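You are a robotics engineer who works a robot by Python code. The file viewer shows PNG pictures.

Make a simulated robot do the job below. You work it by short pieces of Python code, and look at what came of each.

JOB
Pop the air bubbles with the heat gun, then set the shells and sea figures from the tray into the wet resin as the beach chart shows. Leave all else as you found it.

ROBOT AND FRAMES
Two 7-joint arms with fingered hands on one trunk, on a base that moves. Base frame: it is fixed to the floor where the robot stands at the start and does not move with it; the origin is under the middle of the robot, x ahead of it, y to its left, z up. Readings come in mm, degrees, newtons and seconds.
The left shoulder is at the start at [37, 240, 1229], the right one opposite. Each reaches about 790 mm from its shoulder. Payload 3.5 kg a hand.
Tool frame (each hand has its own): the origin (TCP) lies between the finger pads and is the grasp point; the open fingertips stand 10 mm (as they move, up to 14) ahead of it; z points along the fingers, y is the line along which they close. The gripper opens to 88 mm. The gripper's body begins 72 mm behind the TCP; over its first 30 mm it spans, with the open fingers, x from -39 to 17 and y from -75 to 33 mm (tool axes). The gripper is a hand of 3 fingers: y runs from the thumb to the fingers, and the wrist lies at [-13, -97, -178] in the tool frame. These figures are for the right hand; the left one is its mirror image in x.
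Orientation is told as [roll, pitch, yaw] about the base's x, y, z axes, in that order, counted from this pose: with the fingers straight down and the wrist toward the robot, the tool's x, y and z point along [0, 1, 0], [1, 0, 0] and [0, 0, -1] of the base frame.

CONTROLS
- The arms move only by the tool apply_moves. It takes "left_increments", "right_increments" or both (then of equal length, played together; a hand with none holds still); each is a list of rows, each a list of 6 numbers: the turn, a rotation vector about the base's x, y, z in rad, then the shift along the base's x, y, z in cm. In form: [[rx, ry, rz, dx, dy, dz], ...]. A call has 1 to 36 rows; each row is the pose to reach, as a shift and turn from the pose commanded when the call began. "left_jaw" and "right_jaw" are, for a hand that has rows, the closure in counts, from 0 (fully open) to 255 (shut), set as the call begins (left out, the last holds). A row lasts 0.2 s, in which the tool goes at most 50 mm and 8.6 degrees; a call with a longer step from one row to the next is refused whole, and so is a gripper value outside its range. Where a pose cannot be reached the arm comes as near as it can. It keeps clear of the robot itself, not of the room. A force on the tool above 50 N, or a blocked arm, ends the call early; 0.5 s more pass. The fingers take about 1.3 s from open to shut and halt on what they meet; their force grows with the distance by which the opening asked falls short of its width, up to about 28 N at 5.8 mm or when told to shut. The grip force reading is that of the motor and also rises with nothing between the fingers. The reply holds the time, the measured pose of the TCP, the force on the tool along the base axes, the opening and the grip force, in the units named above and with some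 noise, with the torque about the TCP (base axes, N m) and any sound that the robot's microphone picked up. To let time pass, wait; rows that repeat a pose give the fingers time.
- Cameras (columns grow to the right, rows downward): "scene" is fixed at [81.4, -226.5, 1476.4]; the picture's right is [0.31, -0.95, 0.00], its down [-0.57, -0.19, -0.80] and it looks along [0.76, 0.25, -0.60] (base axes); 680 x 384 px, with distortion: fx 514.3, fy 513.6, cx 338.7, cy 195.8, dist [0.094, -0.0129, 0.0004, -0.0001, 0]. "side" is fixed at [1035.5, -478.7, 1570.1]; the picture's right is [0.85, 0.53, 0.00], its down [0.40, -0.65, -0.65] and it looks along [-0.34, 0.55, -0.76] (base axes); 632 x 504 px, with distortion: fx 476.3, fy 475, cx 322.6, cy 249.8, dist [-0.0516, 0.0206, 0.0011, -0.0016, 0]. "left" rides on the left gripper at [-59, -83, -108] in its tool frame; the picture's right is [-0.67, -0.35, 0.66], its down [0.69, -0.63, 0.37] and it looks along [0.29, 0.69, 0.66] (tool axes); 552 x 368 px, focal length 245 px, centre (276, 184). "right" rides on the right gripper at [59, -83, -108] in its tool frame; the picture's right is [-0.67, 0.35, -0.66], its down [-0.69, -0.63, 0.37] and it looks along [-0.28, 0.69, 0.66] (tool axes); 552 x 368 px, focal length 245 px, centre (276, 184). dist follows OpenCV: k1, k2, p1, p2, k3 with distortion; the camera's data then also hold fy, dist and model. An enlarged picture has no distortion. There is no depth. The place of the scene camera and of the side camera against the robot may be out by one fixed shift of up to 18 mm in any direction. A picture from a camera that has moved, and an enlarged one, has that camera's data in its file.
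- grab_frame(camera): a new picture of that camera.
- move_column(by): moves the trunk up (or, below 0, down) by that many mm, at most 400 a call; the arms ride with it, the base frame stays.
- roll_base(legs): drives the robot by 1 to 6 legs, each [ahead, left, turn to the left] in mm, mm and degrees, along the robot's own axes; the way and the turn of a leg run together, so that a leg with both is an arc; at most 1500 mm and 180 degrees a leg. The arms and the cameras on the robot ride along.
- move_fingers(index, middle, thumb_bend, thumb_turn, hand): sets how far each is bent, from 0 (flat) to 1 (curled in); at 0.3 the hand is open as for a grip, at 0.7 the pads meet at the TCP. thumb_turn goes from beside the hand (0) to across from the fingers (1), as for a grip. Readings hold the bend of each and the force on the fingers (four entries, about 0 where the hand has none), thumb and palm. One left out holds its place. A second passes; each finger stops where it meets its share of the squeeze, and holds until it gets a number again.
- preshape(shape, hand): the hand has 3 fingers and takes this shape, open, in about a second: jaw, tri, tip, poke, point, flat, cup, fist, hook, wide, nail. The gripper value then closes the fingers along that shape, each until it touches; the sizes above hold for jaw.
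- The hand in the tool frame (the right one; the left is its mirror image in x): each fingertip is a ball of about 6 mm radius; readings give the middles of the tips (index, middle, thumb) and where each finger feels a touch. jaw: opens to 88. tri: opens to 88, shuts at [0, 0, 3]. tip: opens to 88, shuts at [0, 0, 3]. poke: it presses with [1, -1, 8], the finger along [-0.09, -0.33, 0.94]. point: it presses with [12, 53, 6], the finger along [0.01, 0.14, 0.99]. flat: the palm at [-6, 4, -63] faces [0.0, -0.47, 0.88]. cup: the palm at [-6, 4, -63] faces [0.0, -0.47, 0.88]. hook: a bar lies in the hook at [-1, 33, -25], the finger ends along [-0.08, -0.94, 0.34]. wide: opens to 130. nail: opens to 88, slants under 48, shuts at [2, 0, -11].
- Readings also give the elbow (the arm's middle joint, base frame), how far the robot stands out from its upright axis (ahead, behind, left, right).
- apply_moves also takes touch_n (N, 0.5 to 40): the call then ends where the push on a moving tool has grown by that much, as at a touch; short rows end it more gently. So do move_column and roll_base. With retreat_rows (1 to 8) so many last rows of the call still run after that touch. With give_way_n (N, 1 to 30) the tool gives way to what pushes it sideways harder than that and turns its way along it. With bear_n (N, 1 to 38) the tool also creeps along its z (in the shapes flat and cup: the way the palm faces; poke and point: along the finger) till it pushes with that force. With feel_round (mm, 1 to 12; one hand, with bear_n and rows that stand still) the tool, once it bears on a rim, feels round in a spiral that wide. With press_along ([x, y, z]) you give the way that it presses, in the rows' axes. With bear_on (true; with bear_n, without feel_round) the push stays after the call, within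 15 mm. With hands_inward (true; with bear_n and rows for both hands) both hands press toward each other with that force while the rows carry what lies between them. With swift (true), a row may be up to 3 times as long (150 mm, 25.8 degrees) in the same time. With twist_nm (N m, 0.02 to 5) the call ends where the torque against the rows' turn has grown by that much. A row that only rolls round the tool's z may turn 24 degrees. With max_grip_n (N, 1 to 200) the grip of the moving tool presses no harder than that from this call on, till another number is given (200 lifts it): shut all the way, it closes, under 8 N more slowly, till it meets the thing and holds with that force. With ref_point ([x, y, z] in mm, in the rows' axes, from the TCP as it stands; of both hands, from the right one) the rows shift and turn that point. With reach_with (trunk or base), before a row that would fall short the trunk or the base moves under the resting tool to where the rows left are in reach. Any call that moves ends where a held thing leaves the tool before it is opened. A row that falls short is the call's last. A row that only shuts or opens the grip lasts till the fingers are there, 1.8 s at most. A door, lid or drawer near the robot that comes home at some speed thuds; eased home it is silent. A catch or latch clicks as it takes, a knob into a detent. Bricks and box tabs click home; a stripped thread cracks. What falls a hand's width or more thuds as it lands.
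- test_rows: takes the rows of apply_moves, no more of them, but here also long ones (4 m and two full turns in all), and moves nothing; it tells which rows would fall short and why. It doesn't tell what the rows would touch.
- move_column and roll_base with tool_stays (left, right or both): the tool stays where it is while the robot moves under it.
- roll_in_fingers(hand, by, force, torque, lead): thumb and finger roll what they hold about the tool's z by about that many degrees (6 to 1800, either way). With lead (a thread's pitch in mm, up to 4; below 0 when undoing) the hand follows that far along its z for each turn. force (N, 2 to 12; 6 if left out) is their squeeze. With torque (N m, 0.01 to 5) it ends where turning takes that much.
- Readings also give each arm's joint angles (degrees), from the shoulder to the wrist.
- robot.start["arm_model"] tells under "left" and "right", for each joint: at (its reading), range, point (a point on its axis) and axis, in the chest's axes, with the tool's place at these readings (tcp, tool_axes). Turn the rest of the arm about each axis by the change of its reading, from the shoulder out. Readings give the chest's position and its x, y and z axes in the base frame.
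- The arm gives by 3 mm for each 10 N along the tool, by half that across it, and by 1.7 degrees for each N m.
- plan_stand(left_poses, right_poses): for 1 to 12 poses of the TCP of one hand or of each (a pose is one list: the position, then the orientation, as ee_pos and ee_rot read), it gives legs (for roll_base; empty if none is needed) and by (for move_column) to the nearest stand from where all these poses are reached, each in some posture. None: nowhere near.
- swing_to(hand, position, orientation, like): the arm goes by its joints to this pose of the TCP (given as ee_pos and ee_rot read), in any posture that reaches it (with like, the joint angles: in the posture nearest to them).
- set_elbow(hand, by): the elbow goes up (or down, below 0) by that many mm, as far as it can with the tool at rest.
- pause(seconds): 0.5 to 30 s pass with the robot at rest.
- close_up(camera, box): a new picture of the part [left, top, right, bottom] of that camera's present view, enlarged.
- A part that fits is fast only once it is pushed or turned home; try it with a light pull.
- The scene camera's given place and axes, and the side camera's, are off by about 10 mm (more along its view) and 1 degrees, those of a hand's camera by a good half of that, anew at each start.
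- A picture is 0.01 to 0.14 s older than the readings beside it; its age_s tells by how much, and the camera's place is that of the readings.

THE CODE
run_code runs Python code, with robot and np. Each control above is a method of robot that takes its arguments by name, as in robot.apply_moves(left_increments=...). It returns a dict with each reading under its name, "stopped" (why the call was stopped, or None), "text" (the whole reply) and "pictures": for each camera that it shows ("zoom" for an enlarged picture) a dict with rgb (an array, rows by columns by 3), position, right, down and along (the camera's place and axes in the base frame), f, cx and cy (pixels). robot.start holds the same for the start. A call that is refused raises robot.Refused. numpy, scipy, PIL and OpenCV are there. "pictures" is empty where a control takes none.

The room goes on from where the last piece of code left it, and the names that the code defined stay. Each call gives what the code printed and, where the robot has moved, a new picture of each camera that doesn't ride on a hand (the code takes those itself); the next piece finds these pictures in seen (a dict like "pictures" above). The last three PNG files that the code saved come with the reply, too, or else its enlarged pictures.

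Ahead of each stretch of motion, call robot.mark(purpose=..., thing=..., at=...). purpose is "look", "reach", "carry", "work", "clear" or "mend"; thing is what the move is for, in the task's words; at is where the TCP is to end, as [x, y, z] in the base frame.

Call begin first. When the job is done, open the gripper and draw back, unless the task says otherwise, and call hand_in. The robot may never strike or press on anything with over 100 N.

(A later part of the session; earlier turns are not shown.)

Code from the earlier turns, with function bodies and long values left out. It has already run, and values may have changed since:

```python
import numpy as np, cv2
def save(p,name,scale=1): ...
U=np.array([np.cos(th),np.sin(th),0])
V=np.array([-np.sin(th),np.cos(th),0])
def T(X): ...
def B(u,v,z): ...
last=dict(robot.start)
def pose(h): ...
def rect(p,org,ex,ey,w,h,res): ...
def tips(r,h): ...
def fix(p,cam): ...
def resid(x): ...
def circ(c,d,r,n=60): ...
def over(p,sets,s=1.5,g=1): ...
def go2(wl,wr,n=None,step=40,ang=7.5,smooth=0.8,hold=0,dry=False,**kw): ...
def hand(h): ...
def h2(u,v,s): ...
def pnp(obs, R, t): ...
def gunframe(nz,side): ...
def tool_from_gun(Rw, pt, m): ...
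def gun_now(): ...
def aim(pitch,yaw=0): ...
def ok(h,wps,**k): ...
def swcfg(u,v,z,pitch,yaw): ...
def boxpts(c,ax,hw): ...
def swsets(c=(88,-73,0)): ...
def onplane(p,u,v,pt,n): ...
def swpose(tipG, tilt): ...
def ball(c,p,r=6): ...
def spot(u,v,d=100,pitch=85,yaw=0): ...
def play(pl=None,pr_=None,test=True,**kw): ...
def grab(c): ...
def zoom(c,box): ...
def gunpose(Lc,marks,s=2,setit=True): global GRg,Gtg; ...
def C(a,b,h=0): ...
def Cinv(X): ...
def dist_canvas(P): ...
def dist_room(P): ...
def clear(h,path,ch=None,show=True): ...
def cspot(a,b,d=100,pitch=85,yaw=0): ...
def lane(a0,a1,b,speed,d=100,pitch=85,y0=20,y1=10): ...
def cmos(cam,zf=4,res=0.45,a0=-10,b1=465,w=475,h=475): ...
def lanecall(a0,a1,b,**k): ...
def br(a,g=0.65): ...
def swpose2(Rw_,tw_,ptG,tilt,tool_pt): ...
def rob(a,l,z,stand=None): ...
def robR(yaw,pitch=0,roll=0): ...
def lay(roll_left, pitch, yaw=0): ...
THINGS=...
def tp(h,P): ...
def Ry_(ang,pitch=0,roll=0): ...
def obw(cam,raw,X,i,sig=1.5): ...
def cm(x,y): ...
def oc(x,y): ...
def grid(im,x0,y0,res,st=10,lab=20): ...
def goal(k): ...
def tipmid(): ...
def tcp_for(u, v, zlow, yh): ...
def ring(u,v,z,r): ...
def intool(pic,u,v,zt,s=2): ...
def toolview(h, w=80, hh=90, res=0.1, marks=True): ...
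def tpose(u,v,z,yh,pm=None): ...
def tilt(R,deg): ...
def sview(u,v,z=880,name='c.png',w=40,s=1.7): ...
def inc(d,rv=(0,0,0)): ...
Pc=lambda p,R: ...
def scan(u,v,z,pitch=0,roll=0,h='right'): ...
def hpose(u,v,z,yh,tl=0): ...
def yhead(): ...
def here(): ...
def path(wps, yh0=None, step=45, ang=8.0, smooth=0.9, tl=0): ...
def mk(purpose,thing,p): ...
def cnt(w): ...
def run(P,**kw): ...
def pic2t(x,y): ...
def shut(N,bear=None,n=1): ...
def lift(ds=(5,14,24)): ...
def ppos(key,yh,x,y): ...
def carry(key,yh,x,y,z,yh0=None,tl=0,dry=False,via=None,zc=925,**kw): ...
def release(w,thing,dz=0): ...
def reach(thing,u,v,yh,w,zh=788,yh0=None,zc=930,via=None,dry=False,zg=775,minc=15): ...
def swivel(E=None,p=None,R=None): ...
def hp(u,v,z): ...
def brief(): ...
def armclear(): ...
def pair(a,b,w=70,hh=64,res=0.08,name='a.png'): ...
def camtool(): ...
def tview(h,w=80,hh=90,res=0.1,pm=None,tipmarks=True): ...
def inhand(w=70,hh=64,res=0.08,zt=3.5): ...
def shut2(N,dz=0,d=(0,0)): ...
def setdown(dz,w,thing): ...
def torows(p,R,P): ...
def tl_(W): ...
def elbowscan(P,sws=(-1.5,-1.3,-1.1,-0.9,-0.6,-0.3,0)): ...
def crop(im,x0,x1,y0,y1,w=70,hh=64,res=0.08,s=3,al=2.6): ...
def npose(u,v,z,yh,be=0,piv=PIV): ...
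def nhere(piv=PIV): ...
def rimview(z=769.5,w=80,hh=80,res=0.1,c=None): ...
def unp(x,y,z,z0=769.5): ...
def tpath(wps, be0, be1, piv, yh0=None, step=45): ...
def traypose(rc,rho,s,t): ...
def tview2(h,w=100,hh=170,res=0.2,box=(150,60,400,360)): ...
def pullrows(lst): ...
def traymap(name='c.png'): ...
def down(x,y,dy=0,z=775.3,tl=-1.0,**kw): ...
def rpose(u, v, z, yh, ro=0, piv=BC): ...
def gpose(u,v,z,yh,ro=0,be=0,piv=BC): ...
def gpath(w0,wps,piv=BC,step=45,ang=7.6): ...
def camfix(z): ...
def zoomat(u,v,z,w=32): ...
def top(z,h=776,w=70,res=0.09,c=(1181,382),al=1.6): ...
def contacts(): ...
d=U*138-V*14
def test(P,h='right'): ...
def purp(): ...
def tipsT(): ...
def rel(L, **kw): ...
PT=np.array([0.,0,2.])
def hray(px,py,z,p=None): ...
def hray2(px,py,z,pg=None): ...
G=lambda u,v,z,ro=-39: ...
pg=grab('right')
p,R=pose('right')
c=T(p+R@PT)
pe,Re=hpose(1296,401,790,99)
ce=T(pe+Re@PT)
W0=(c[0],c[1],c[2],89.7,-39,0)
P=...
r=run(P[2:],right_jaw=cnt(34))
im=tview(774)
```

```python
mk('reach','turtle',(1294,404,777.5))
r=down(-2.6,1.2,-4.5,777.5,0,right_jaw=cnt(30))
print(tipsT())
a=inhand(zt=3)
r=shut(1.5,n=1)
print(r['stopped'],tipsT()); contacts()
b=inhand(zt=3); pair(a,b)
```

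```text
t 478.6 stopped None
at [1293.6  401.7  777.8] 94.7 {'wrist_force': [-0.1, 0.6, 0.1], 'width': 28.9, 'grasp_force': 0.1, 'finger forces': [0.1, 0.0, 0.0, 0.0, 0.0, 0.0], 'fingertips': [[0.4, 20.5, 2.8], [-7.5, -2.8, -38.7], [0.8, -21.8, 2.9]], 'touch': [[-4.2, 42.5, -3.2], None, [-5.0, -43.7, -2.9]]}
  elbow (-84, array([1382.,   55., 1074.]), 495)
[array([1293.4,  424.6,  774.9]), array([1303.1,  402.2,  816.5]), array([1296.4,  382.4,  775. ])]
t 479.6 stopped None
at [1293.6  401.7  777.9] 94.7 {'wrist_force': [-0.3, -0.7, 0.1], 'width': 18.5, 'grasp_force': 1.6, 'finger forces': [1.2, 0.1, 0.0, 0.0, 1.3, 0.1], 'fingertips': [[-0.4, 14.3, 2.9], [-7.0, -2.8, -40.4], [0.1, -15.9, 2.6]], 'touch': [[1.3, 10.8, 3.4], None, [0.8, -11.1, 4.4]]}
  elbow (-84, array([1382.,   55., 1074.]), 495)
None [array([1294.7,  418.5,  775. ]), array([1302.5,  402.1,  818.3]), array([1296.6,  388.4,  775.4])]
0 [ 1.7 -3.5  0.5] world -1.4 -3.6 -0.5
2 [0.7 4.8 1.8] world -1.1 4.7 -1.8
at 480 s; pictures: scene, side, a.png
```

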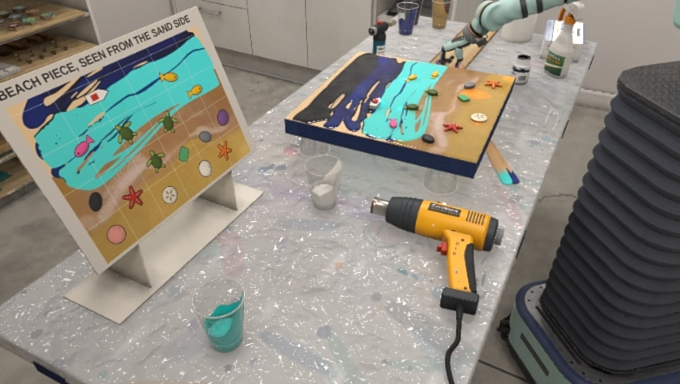

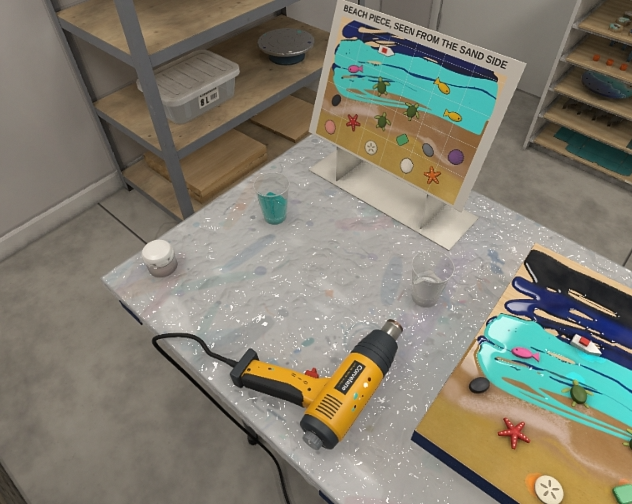

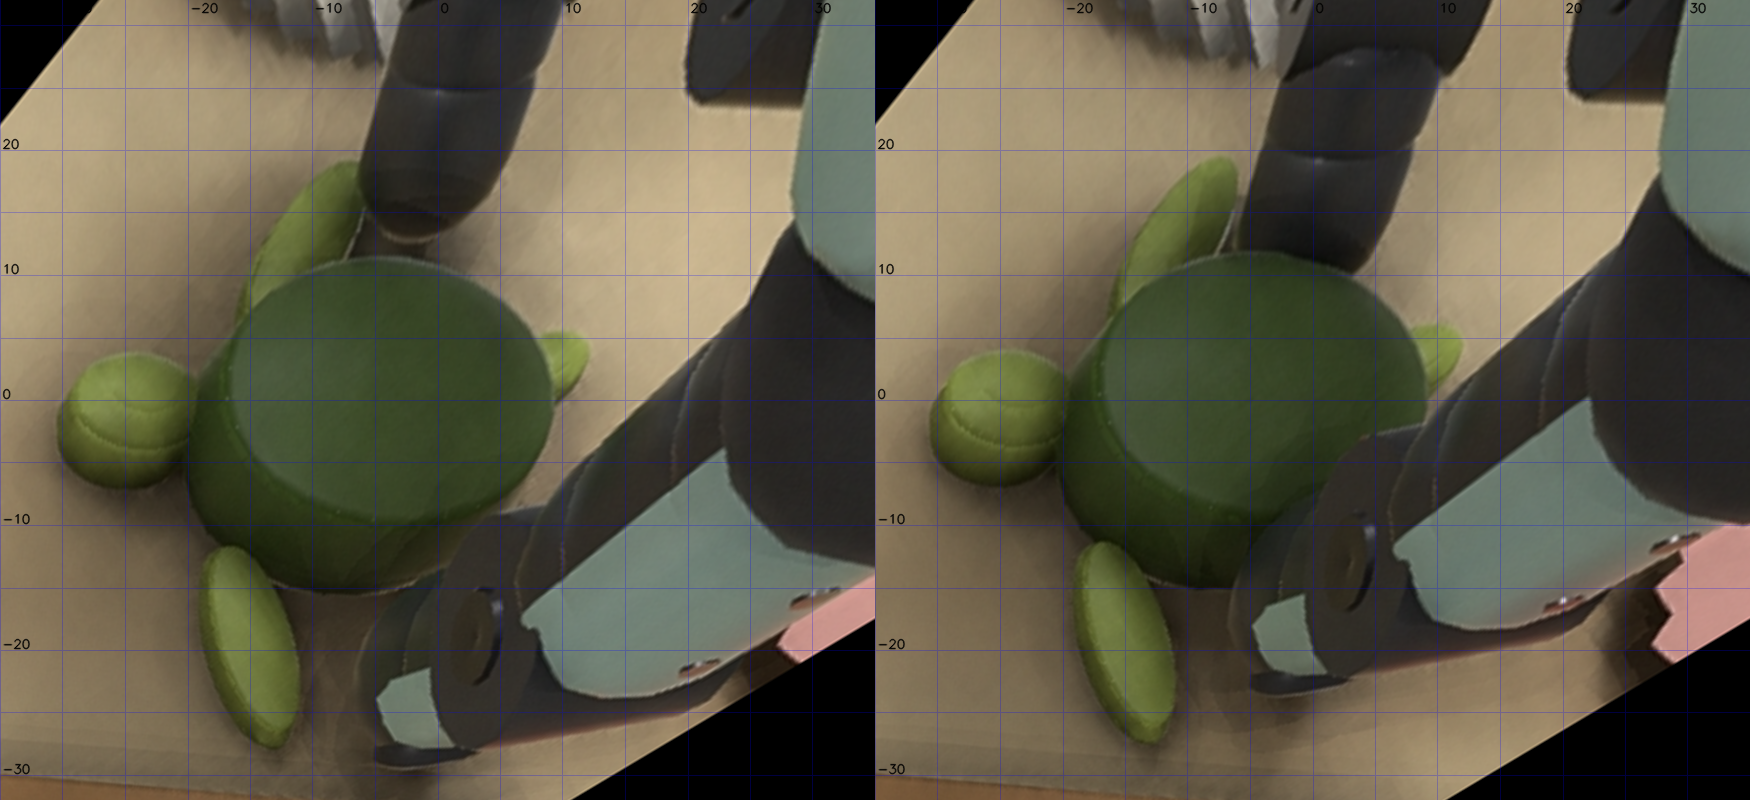

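```python
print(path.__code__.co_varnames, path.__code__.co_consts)
print(ppos('T3',15,-5.5,-0.5))
ue,ve=ppos('T3',15,-5.5,-0.5)[:2]
u,v,z=here()
def tryc(yhe,zc=918):
    ue,ve=ppos('T3',yhe,-5.5,-0.5)[:2]
    W=[(u,v,z+14,94.7),(u-8,v,850,92),(1230,385,zc,82),(1080,330,zc,55),(920,285,zc-4,32),(ue+8,ve+3,902,yhe+5),(ue,ve,889,yhe)]
    P=path(W)
    print(len(P)); clear('right',P); test(P+[hpose(ue,ve,883,yhe)])
    return P
for y_ in (15,12,9):
    P=tryc(y_)
```

```text
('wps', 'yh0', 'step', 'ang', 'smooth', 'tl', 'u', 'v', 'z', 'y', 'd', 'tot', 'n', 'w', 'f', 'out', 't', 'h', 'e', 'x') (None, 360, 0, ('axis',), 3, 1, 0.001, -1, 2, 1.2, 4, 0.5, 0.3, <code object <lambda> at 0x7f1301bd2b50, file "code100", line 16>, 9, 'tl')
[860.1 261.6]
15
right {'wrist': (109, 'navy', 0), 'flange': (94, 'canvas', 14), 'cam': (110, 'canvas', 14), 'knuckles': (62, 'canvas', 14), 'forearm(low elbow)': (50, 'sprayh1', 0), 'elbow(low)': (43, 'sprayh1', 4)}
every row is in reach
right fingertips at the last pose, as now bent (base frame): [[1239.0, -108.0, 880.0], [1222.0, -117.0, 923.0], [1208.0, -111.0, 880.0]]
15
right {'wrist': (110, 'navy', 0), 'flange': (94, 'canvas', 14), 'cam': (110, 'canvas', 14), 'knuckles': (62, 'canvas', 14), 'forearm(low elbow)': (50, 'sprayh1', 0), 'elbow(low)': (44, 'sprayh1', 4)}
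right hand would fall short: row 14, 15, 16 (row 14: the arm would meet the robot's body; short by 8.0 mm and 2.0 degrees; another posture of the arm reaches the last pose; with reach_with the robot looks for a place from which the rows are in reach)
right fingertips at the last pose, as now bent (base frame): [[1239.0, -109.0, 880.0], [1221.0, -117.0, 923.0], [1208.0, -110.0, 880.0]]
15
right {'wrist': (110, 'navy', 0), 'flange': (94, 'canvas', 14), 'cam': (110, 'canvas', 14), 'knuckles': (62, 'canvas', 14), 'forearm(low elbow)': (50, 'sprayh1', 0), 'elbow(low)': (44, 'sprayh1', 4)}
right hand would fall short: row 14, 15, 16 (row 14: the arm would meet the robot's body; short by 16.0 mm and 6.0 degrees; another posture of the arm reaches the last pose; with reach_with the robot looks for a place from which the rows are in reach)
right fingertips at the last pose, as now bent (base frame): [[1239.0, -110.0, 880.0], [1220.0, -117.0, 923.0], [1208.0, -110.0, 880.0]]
at 480 s; pictures: scene, side
```

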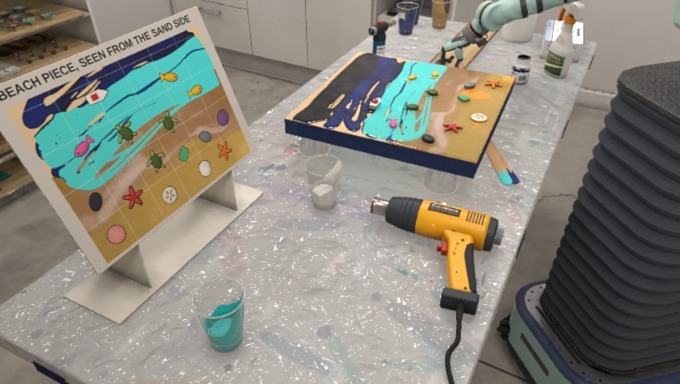

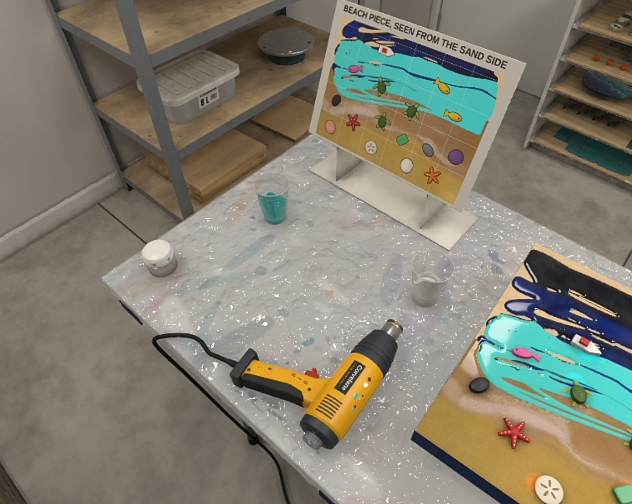

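```python
mk('carry','turtle',(860,262,889))
r=lift((5,14))
print(r if r is None else r['stopped']); contacts()
c=inhand(zt=3); pair(b,c)
```

```text
t 480.5 stopped None
at [1294.1  402.   791. ] 94.7 {'wrist_force': [-0.1, -0.4, 0.5], 'width': 18.5, 'grasp_force': 1.3, 'finger forces': [1.2, 0.1, 0.1, 0.1, 1.2, 0.1], 'fingertips': [[-0.4, 14.3, 2.9], [-6.6, -3.4, -41.4], [-0.1, -16.2, 2.2]], 'touch': [[1.1, 10.7, 4.1], None, [1.4, -10.7, 3.9]]}
  elbow (-85, array([1387.,   54., 1082.]), 488)
None
0 [ 1.5 -3.6  1.2] world -1.2 -3.7 -1.2
2 [1.5 5.5 1.7] world -1.9 5.4 -1.7
at 480 s; pictures: scene, side, a.png
```

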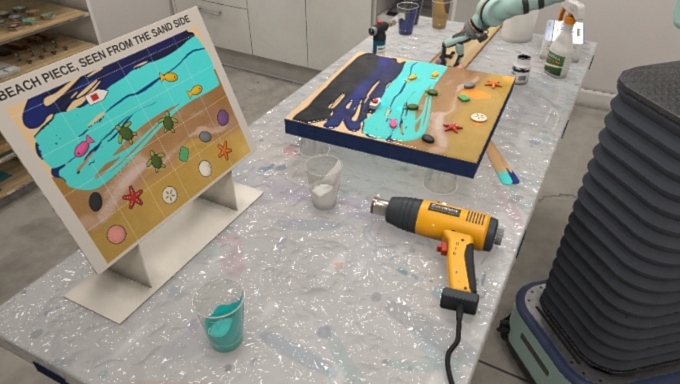

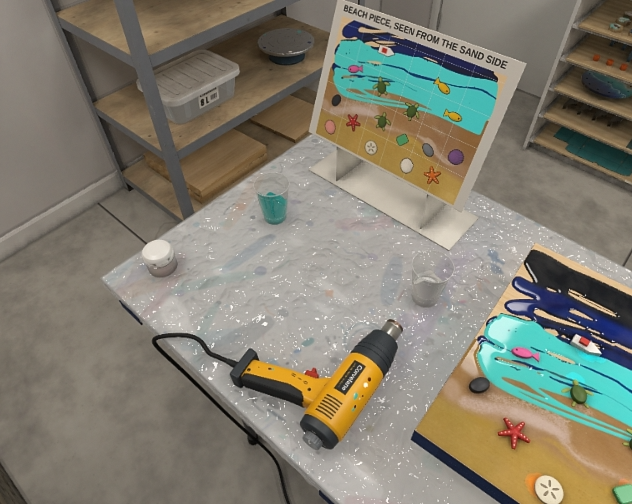

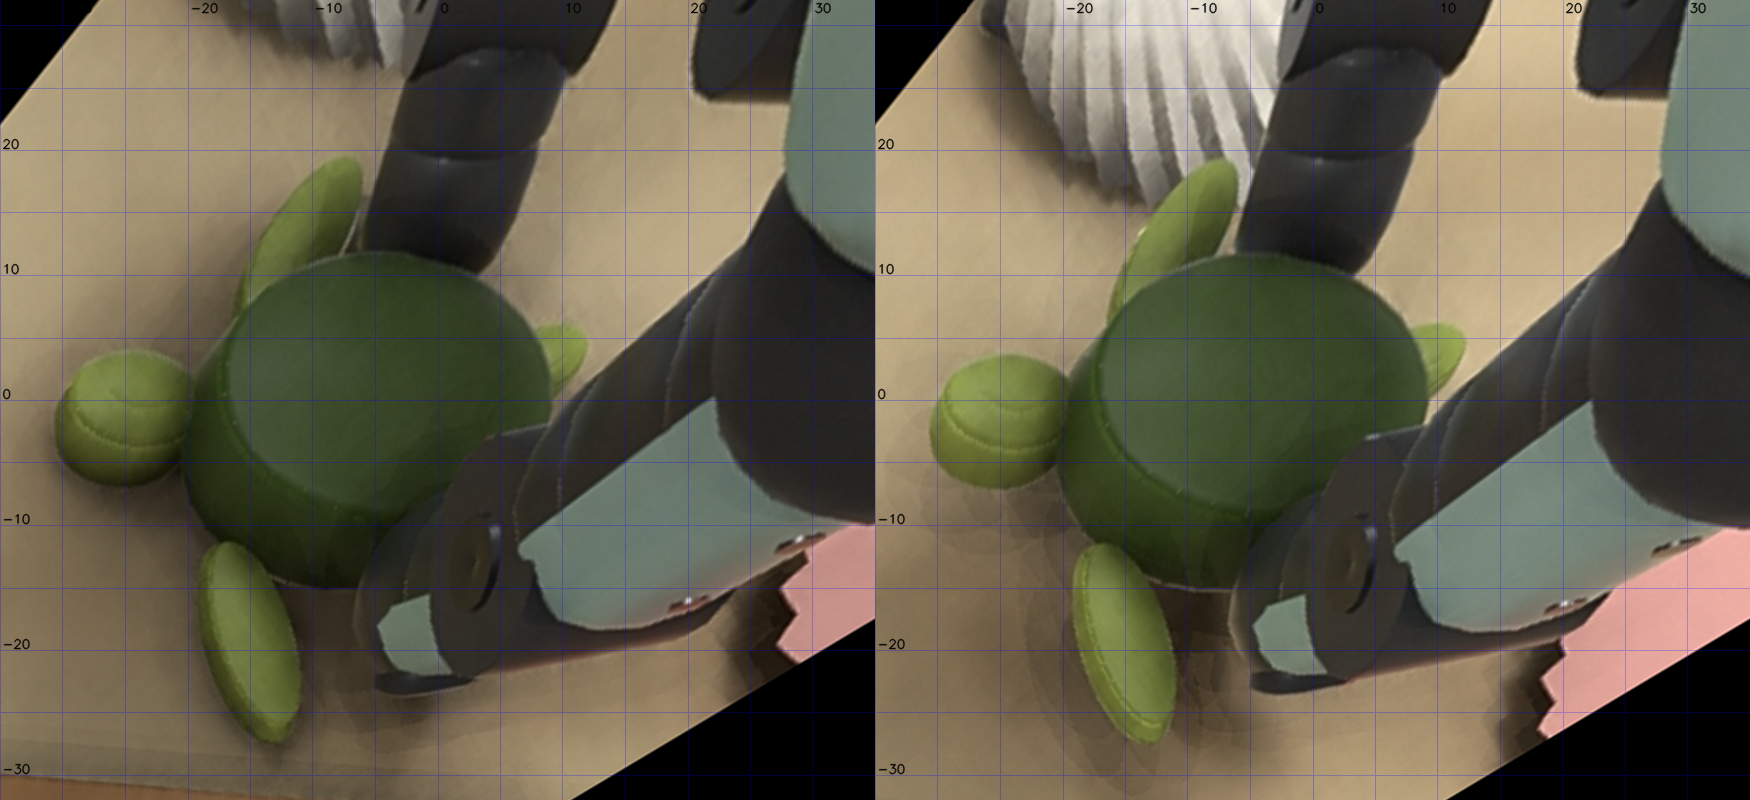

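```python
u,v,z=here(); ue,ve=ppos('T3',15,-5.5,-0.5)[:2]
W=[(u-8,v,850,92),(1230,385,918,82),(1080,330,918,55),(920,285,914,32),(ue+8,ve+3,902,20),(ue,ve,889.5,15)]
P=path(W); print(len(P)); clear('right',P)
r=run(P)
print(r['stopped']); contacts()
d=inhand(zt=3); pair(c,d)
sview(858,267)
```

```text
14
right {'wrist': (122, 'navy', 0), 'flange': (94, 'canvas', 13), 'cam': (110, 'canvas', 13), 'knuckles': (62, 'canvas', 13), 'forearm(low elbow)': (49, 'sprayh1', 0), 'elbow(low)': (43, 'sprayh1', 3)}
NOT RUN right hand would fall short: row 13, 14 (row 13: the arm would meet the robot's body; short by 4.0 mm and 1.0 degrees; another posture of the arm reaches the last pose; with reach_with the robot looks for a place from which the rows are in reach)
right fingertips at the last pose, as now bent (base frame): [[1239.0, -108.0, 887.0], [1221.0, -117.0, 931.0], [1208.0, -111.0, 888.0]]
Traceback (most recent call last):
  File "code251", line 5, in <module>
    print(r['stopped']); contacts()
          ~^^^^^^^^^^^
TypeError: 'NoneType' object is not subscriptable
at 480 s; pictures: scene, side
```

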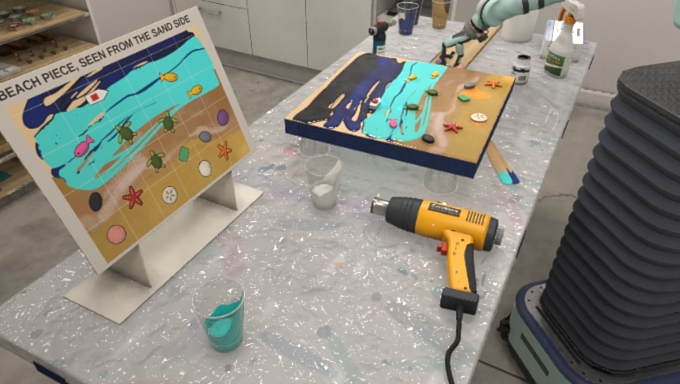

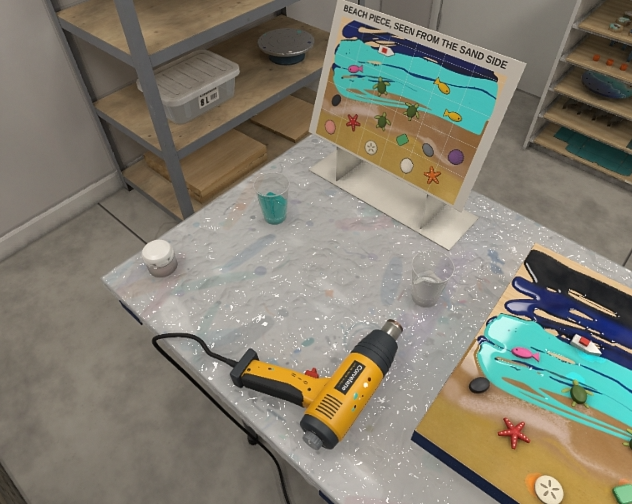

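```python
def ok(P,h='right'):
    p,R=pose(h); t=robot.test_rows(**{h+'_increments':torows(p,R,P)})['text']; return t.startswith('every')
for ye in (16,17,18,19,20):
    ue,ve=ppos('T3',ye,-5.5,-0.5)[:2]
    W=[(u-8,v,850,92),(1230,385,918,82),(1080,330,918,57),(920,285,914,35),(ue+8,ve+3,901,ye+5),(ue,ve,889.5,ye)]
    P=path(W)
    if ok(P+[hpose(ue-2,ve,883,ye-0.5)]): break
print(ye,len(P))
r=run(P)
print(r['stopped']); contacts()
d=inhand(zt=3); pair(c,d)
sview(858,267)
```

```text
16 15
t 484.7 stopped None
at [862.9 261.2 891.2] 17.1 {'wrist_force': [0.5, 0.8, 0.4], 'width': 18.5, 'grasp_force': 1.7, 'finger forces': [0.8, 0.1, 0.1, 0.1, 0.7, 0.1], 'fingertips': [[-0.4, 14.3, 2.9], [-7.2, -3.0, -41.8], [1.0, -14.1, 2.3]], 'touch': [[0.8, 11.2, 3.7], None, [1.2, -9.9, 4.6]]}
  elbow (21, array([ 960.,    7., 1005.]), 493)
None
0 [ 1.2 -3.1  0.8] world -3.3 0.2 -0.8
2 [0.2 4.2 2.3] world 3.9 1.4 -2.3
at 485 s; pictures: scene, side, a.png, c.png
```

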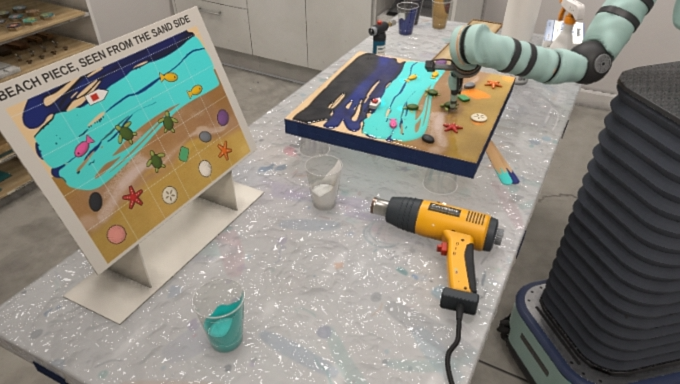

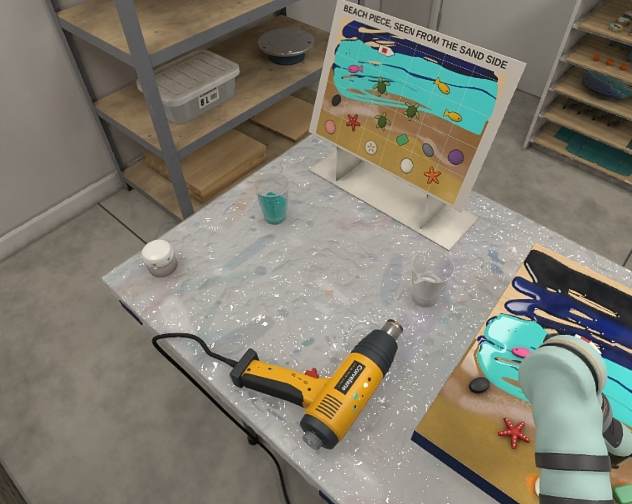

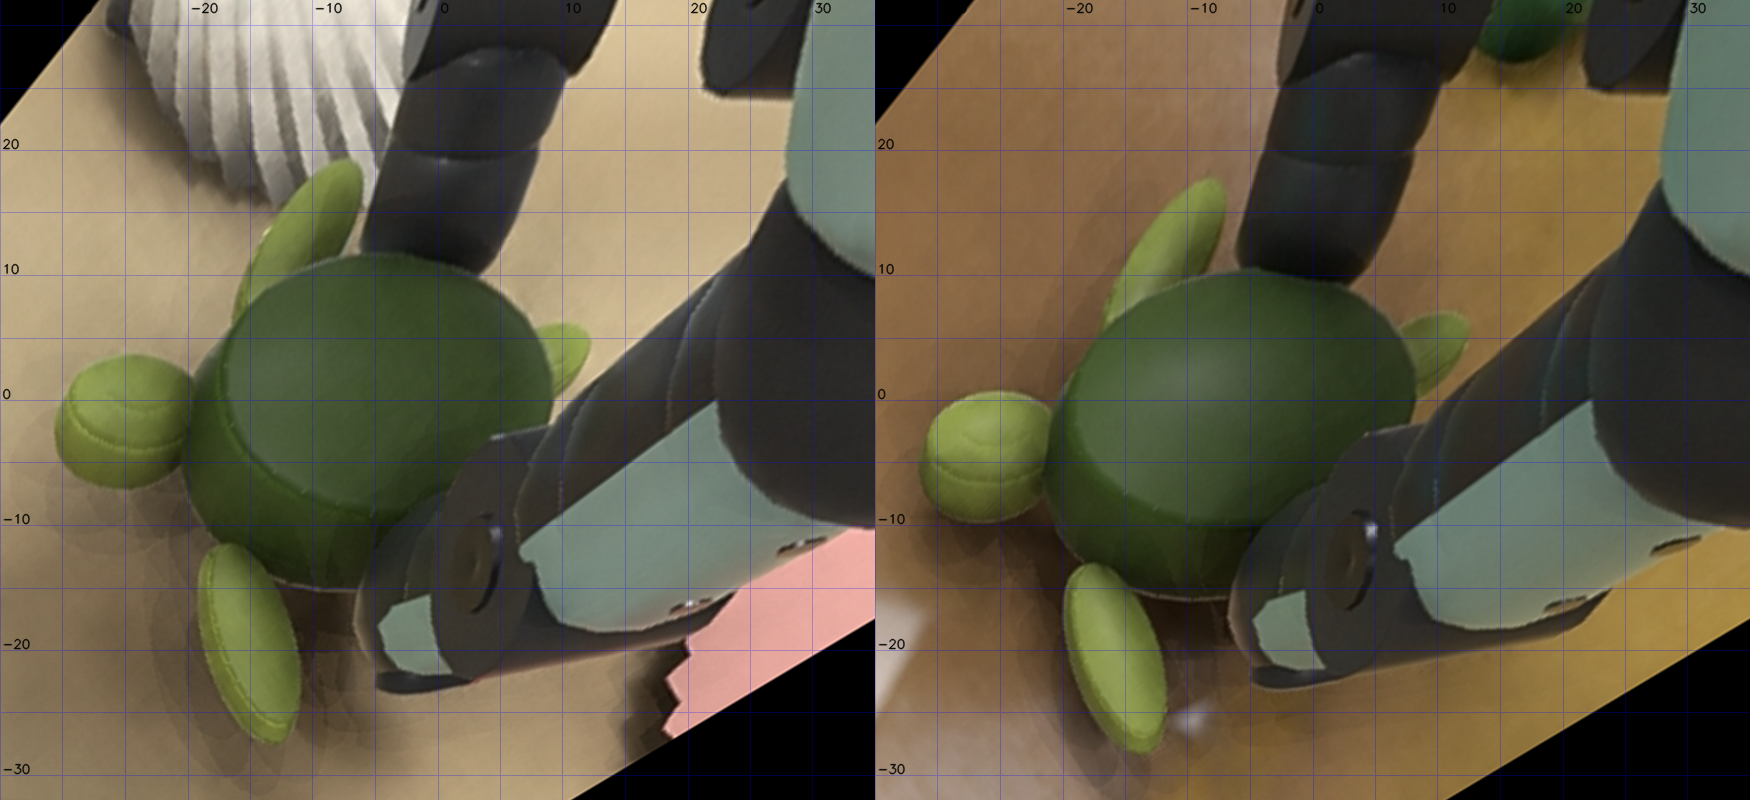

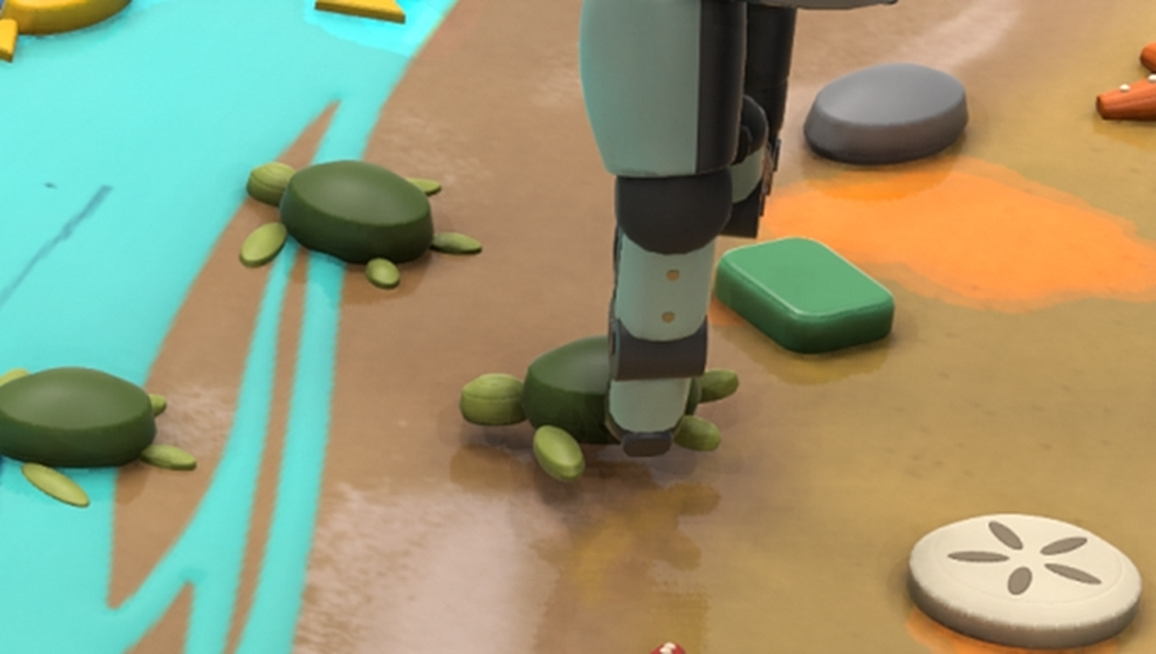

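```python
mk('carry','turtle',(860.3,261.6,885.2))
r=rel([(0,0,-2.7),(0,0,-4.3)])
e=inhand(zt=3); pair(d,e)
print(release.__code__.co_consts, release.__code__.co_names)
```

```text
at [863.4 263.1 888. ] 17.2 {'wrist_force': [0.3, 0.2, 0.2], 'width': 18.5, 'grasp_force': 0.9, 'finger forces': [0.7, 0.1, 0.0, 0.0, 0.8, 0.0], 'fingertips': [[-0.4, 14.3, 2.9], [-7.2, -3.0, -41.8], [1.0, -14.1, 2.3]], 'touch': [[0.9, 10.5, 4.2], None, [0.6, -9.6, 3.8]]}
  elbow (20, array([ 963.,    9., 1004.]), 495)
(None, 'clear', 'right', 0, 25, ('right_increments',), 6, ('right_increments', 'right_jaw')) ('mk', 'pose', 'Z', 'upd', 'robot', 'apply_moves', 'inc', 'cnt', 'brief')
at 485 s; pictures: scene, side, a.png
```

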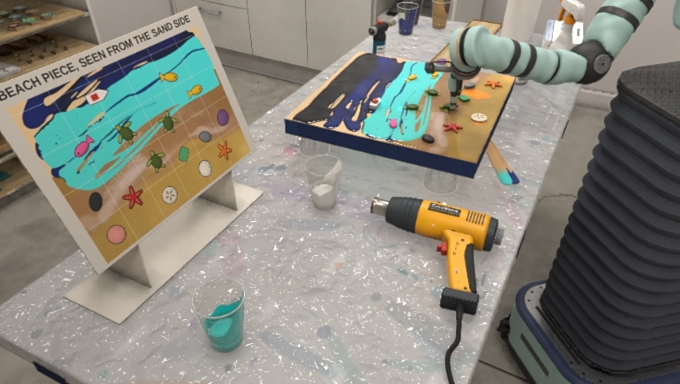

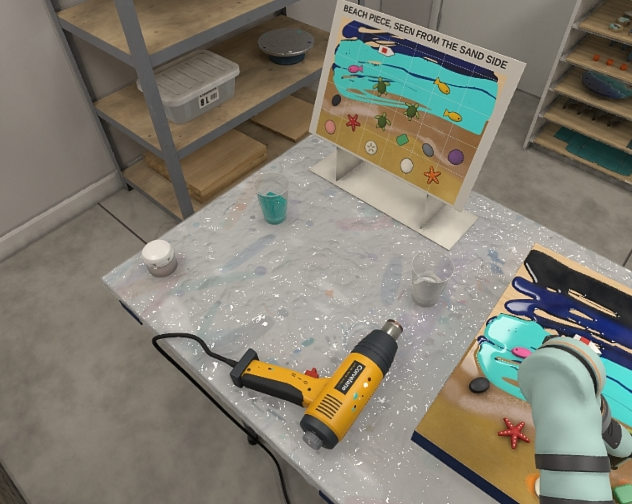

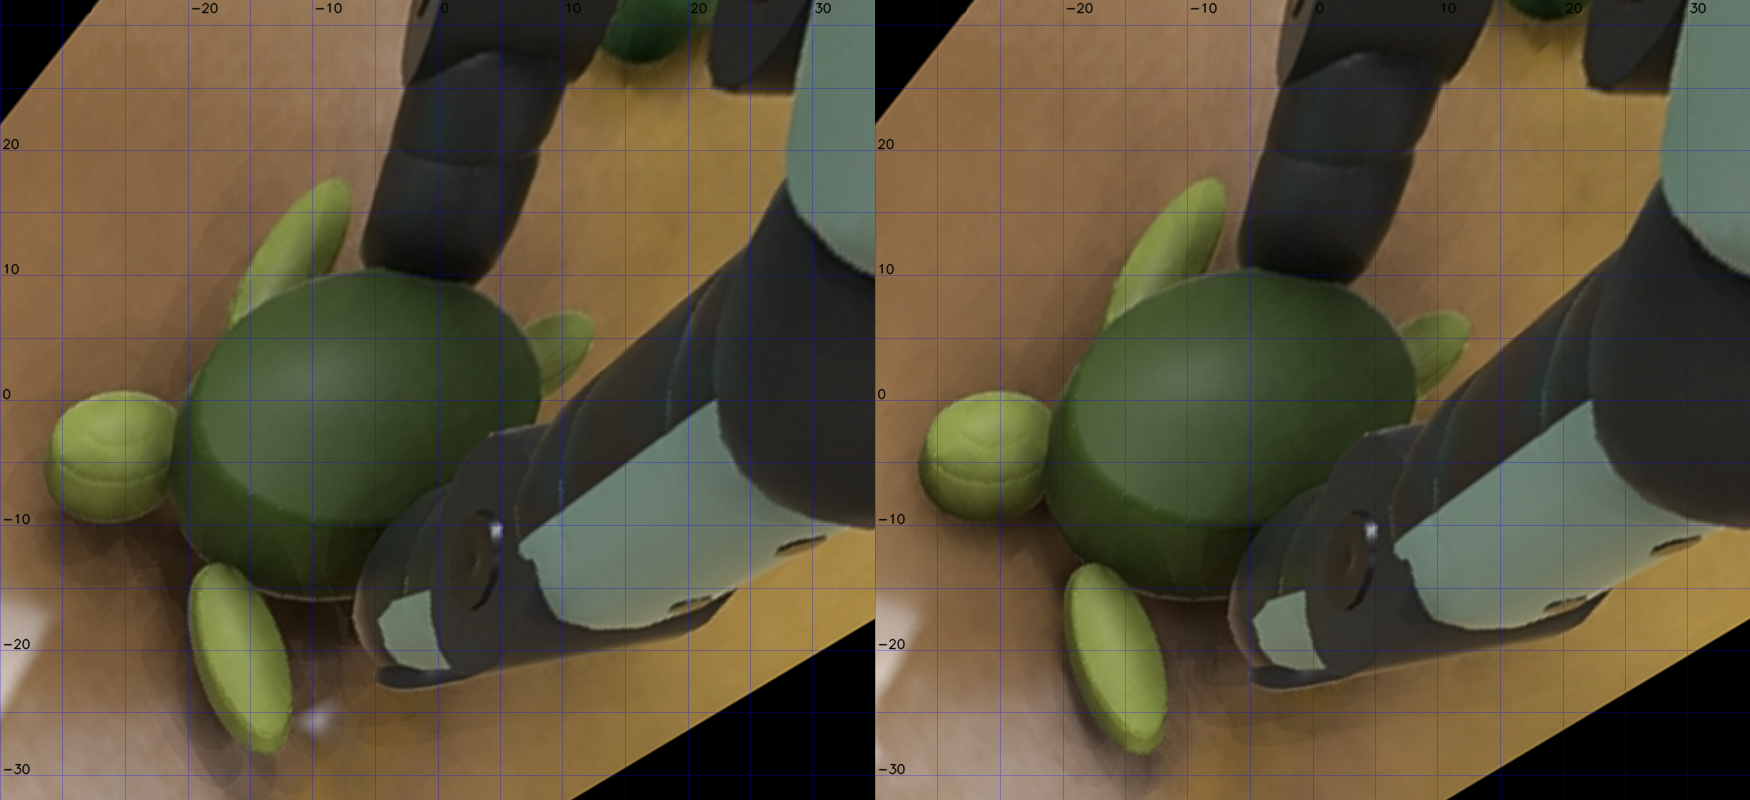

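```python
r=rel([(0,-0.6,-2.0),(0,-1.0,-3.0)])
f_=inhand(zt=3)
if here()[2]<886.3:
    mk('clear','turtle',(863,262,885))
    r=rel([(0,0,0)],right_jaw=cnt(30))
g_=inhand(zt=3); pair(f_,g_)
sview(858,267)
```

```text
at [862.8 261.  885. ] 17.2 {'wrist_force': [-0.1, -0.3, 0.2], 'width': 18.5, 'grasp_force': 1.3, 'finger forces': [0.6, 0.0, 0.0, 0.0, 0.7, 0.1], 'fingertips': [[-0.4, 14.3, 2.9], [-7.2, -3.0, -41.8], [1.0, -14.1, 2.3]], 'touch': [[1.2, 11.0, 4.3], None, [0.7, -10.5, 3.9]]}
  elbow (20, array([ 961.,    7., 1002.]), 495)
at [862.7 261.1 885.1] 17.1 {'wrist_force': [-0.4, -0.3, -0.3], 'width': 29.0, 'grasp_force': 0.0, 'finger forces': [0.0, 0.0, 0.0, 0.1, 0.0, 0.0], 'fingertips': [[-0.1, 21.1, 3.4], [-6.8, -3.0, -39.9], [-0.7, -20.1, 2.2]], 'touch': [[1.2, 11.0, 4.3], None, [0.7, -10.5, 3.9]]}
  elbow (20, array([ 961.,    7., 1002.]), 495)
at 487 s; pictures: scene, side, a.png, c.png
```

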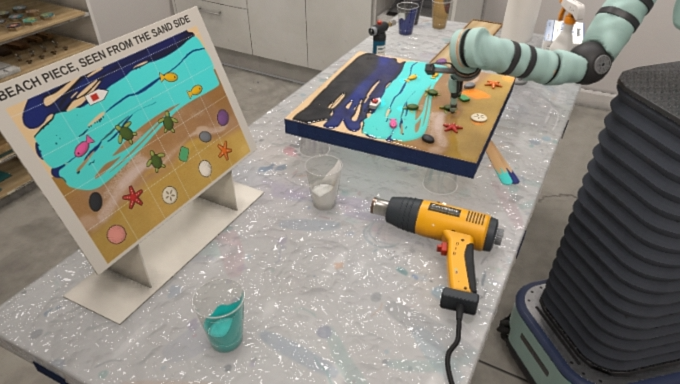

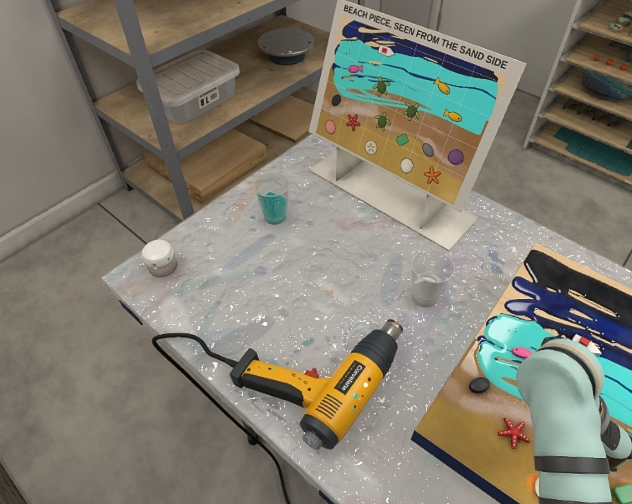

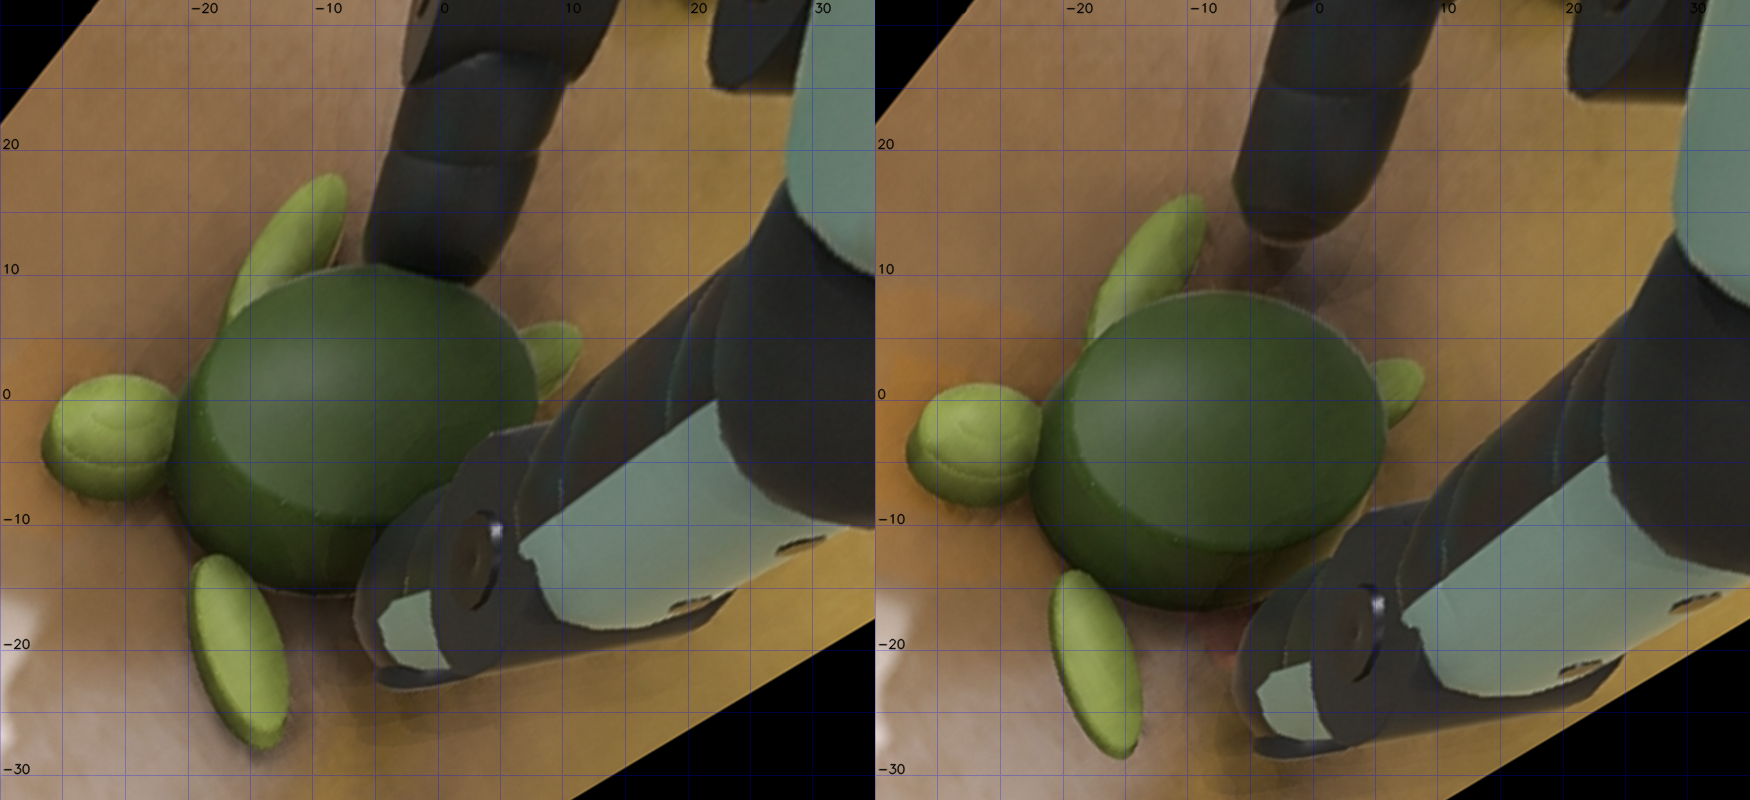

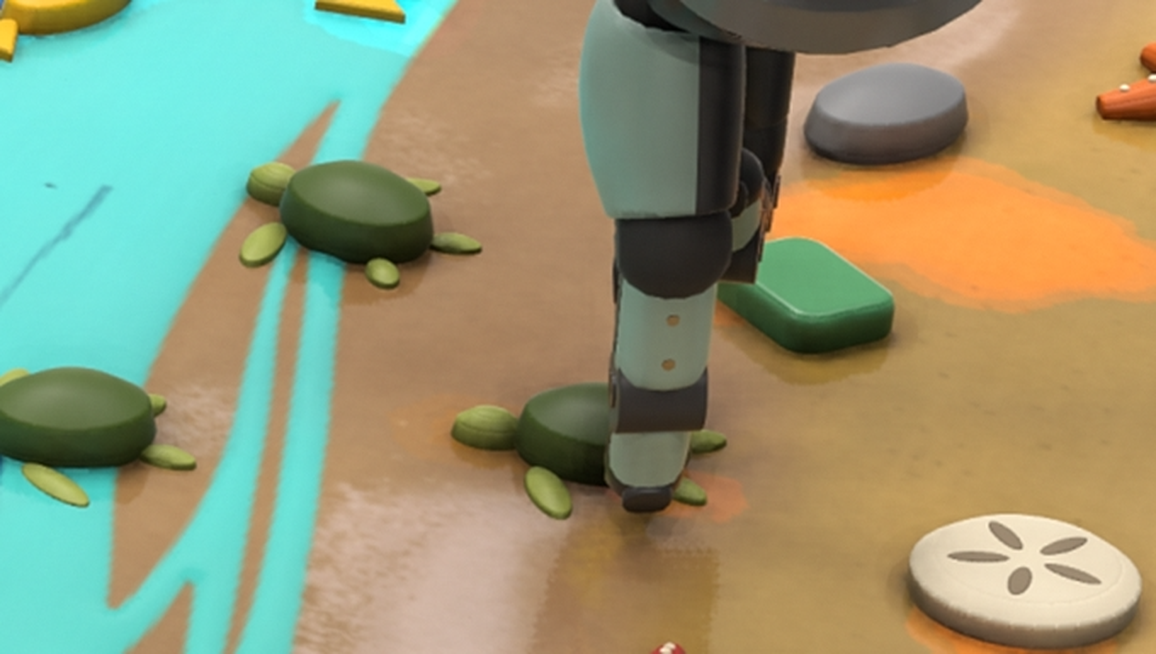

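```python
u,v,z=here()
W=[(u+2,v,897,19),(u+25,v+10,918,24),(1000,320,925,24),(1200,410,920,12),(1270,448,860,2),(1287,456,796,0)]
P=path(W); print(len(P)); clear('right',P); test(P)
```

```text
14
right {'wrist': (67, 'torch', 13), 'flange': (68, 'torch', 13), 'cam': (17, 'torch', 13), 'knuckles': (75, 'canvas', 0), 'forearm(low elbow)': (73, 'torch', 13), 'elbow(low)': (72, 'canvas', 4)}
every row is in reach
right fingertips at the last pose, as now bent (base frame): [[1697.0, 5.0, 793.0], [1672.0, 2.0, 836.0], [1656.0, 12.0, 794.0]]
at 487 s; pictures: scene, side
```

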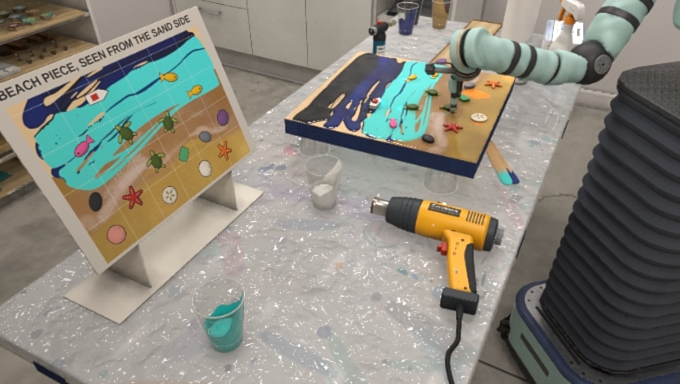

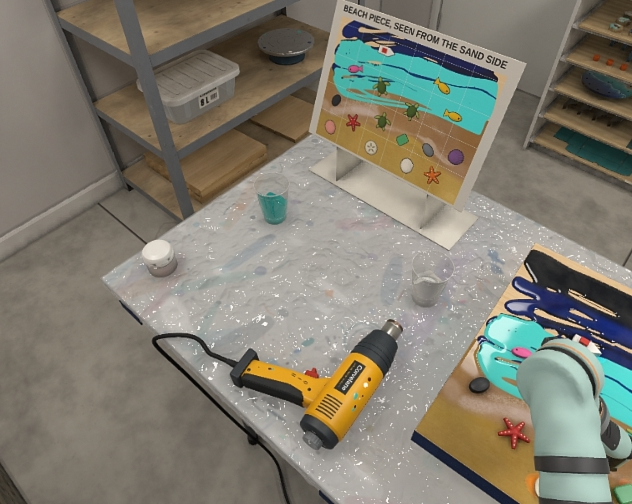

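```python
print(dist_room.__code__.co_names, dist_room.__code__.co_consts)
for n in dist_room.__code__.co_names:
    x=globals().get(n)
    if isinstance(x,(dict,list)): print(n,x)
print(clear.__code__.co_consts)
for q in ((692,212),(632,203),(755,220)): print(hray(q[0]/2,q[1]/2,764,pg))
z_=zoom('scene',[350,5,420,70]); save(z_,'b.png',1)
print({k:z_[k] for k in ('position','f','cx','cy')})
```

```text
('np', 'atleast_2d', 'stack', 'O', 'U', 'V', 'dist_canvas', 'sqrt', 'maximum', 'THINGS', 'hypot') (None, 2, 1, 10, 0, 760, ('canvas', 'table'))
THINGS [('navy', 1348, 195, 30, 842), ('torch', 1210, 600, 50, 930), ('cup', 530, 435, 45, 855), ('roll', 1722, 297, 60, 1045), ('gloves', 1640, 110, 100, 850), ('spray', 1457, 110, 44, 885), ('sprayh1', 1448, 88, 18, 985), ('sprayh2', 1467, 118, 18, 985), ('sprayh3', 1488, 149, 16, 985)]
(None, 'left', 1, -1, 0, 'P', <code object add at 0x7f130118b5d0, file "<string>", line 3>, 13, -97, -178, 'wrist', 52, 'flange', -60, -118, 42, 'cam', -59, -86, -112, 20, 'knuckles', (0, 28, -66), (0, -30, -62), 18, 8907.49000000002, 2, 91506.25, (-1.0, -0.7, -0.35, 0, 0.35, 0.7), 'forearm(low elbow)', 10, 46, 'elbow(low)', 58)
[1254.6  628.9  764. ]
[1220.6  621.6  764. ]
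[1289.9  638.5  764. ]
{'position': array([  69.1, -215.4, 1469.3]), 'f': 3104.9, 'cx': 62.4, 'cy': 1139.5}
at 487 s; pictures: b.png
```

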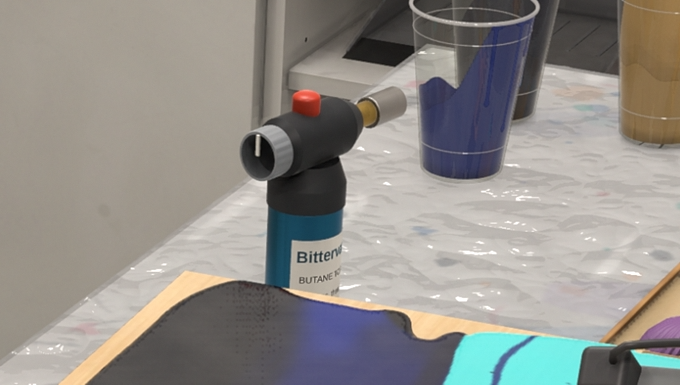

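```python
def ray(p,px,py):
    d=np.array(p['along'])+np.array(p['right'])*(px-p['cx'])/p['f']+np.array(p['down'])*(py-p['cy'])/p['f']
    return np.array(p['position']),d/np.linalg.norm(d)
o,d_=ray(z_,305,240)
o2,d2=ray(pg,715/2,130/2)
A=np.array([d_[:2],-d2[:2]]).T; t=np.linalg.solve(A,(o2-o)[:2]); print(T(o+d_*t[0]),T(o2+d2*t[1]))
zc=T(o+d_*t[0])
o,d_=ray(z_,305,138); tt=(zc[0]-T(o)[0])/(d_@U); zh=T(o+d_*tt); print('head',zh)
for q in ((395,102),(255,152)):
    o,d_=ray(z_,*q); print(T(o+d_*(zh[2]-o[2])/d_[2]))
```

```text
[1253.4  634.2  828.7] [1253.4  634.2  807. ]
head [1253.4  637.1  884.6]
[1328.5  617.6  884.6]
[1221.5  651.4  884.6]
at 487 s; pictures: none, as the robot has not moved
```

```python
THINGS[:]=[t for t in THINGS if t[0]!='torch']+[('torch',1254,634,38,915),('torchn',1320,620,20,905)]
clear('right',P)
mk('clear','turtle',(u+25,v+10,918))
r=run([hpose(u+0.5,v,890,17.6),hpose(u+2,v,899,19.5)])
if r['stopped'] is None:
    mk('reach','white shell',(1287,456,796))
    P=path([(u+25,v+10,918,24),(1000,320,925,24),(1200,410,920,12),(1270,448,860,2),(1287,456,796,0)])
    r=run(P,right_jaw=cnt(48))
print(r['stopped']); armclear()
im=tview(770); save({'rgb':im},'a.png')
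z_=zoom('right',(200,150,340,290)); save(z_,'b.png',2)
sview(858,267)
```

```text
right {'wrist': (85, 'canvas', 13), 'flange': (92, 'canvas', 13), 'cam': (73, 'torch', 13), 'knuckles': (75, 'canvas', 0), 'forearm(low elbow)': (83, 'canvas', 7), 'elbow(low)': (72, 'canvas', 4)}
NOT RUN right hand would fall short: row 2 (row 2: the arm would meet the robot's body; short by 3.0 mm and 1.0 degrees; another posture of the arm reaches the last pose; with reach_with the robot looks for a place from which the rows are in reach)
right fingertips at the last pose, as now bent (base frame): [[1248.0, -107.0, 896.0], [1226.0, -118.0, 939.0], [1207.0, -114.0, 897.0]]
Traceback (most recent call last):
  File "code258", line 5, in <module>
    if r['stopped'] is None:
       ~^^^^^^^^^^^
TypeError: 'NoneType' object is not subscriptable
at 487 s; pictures: scene, side
```

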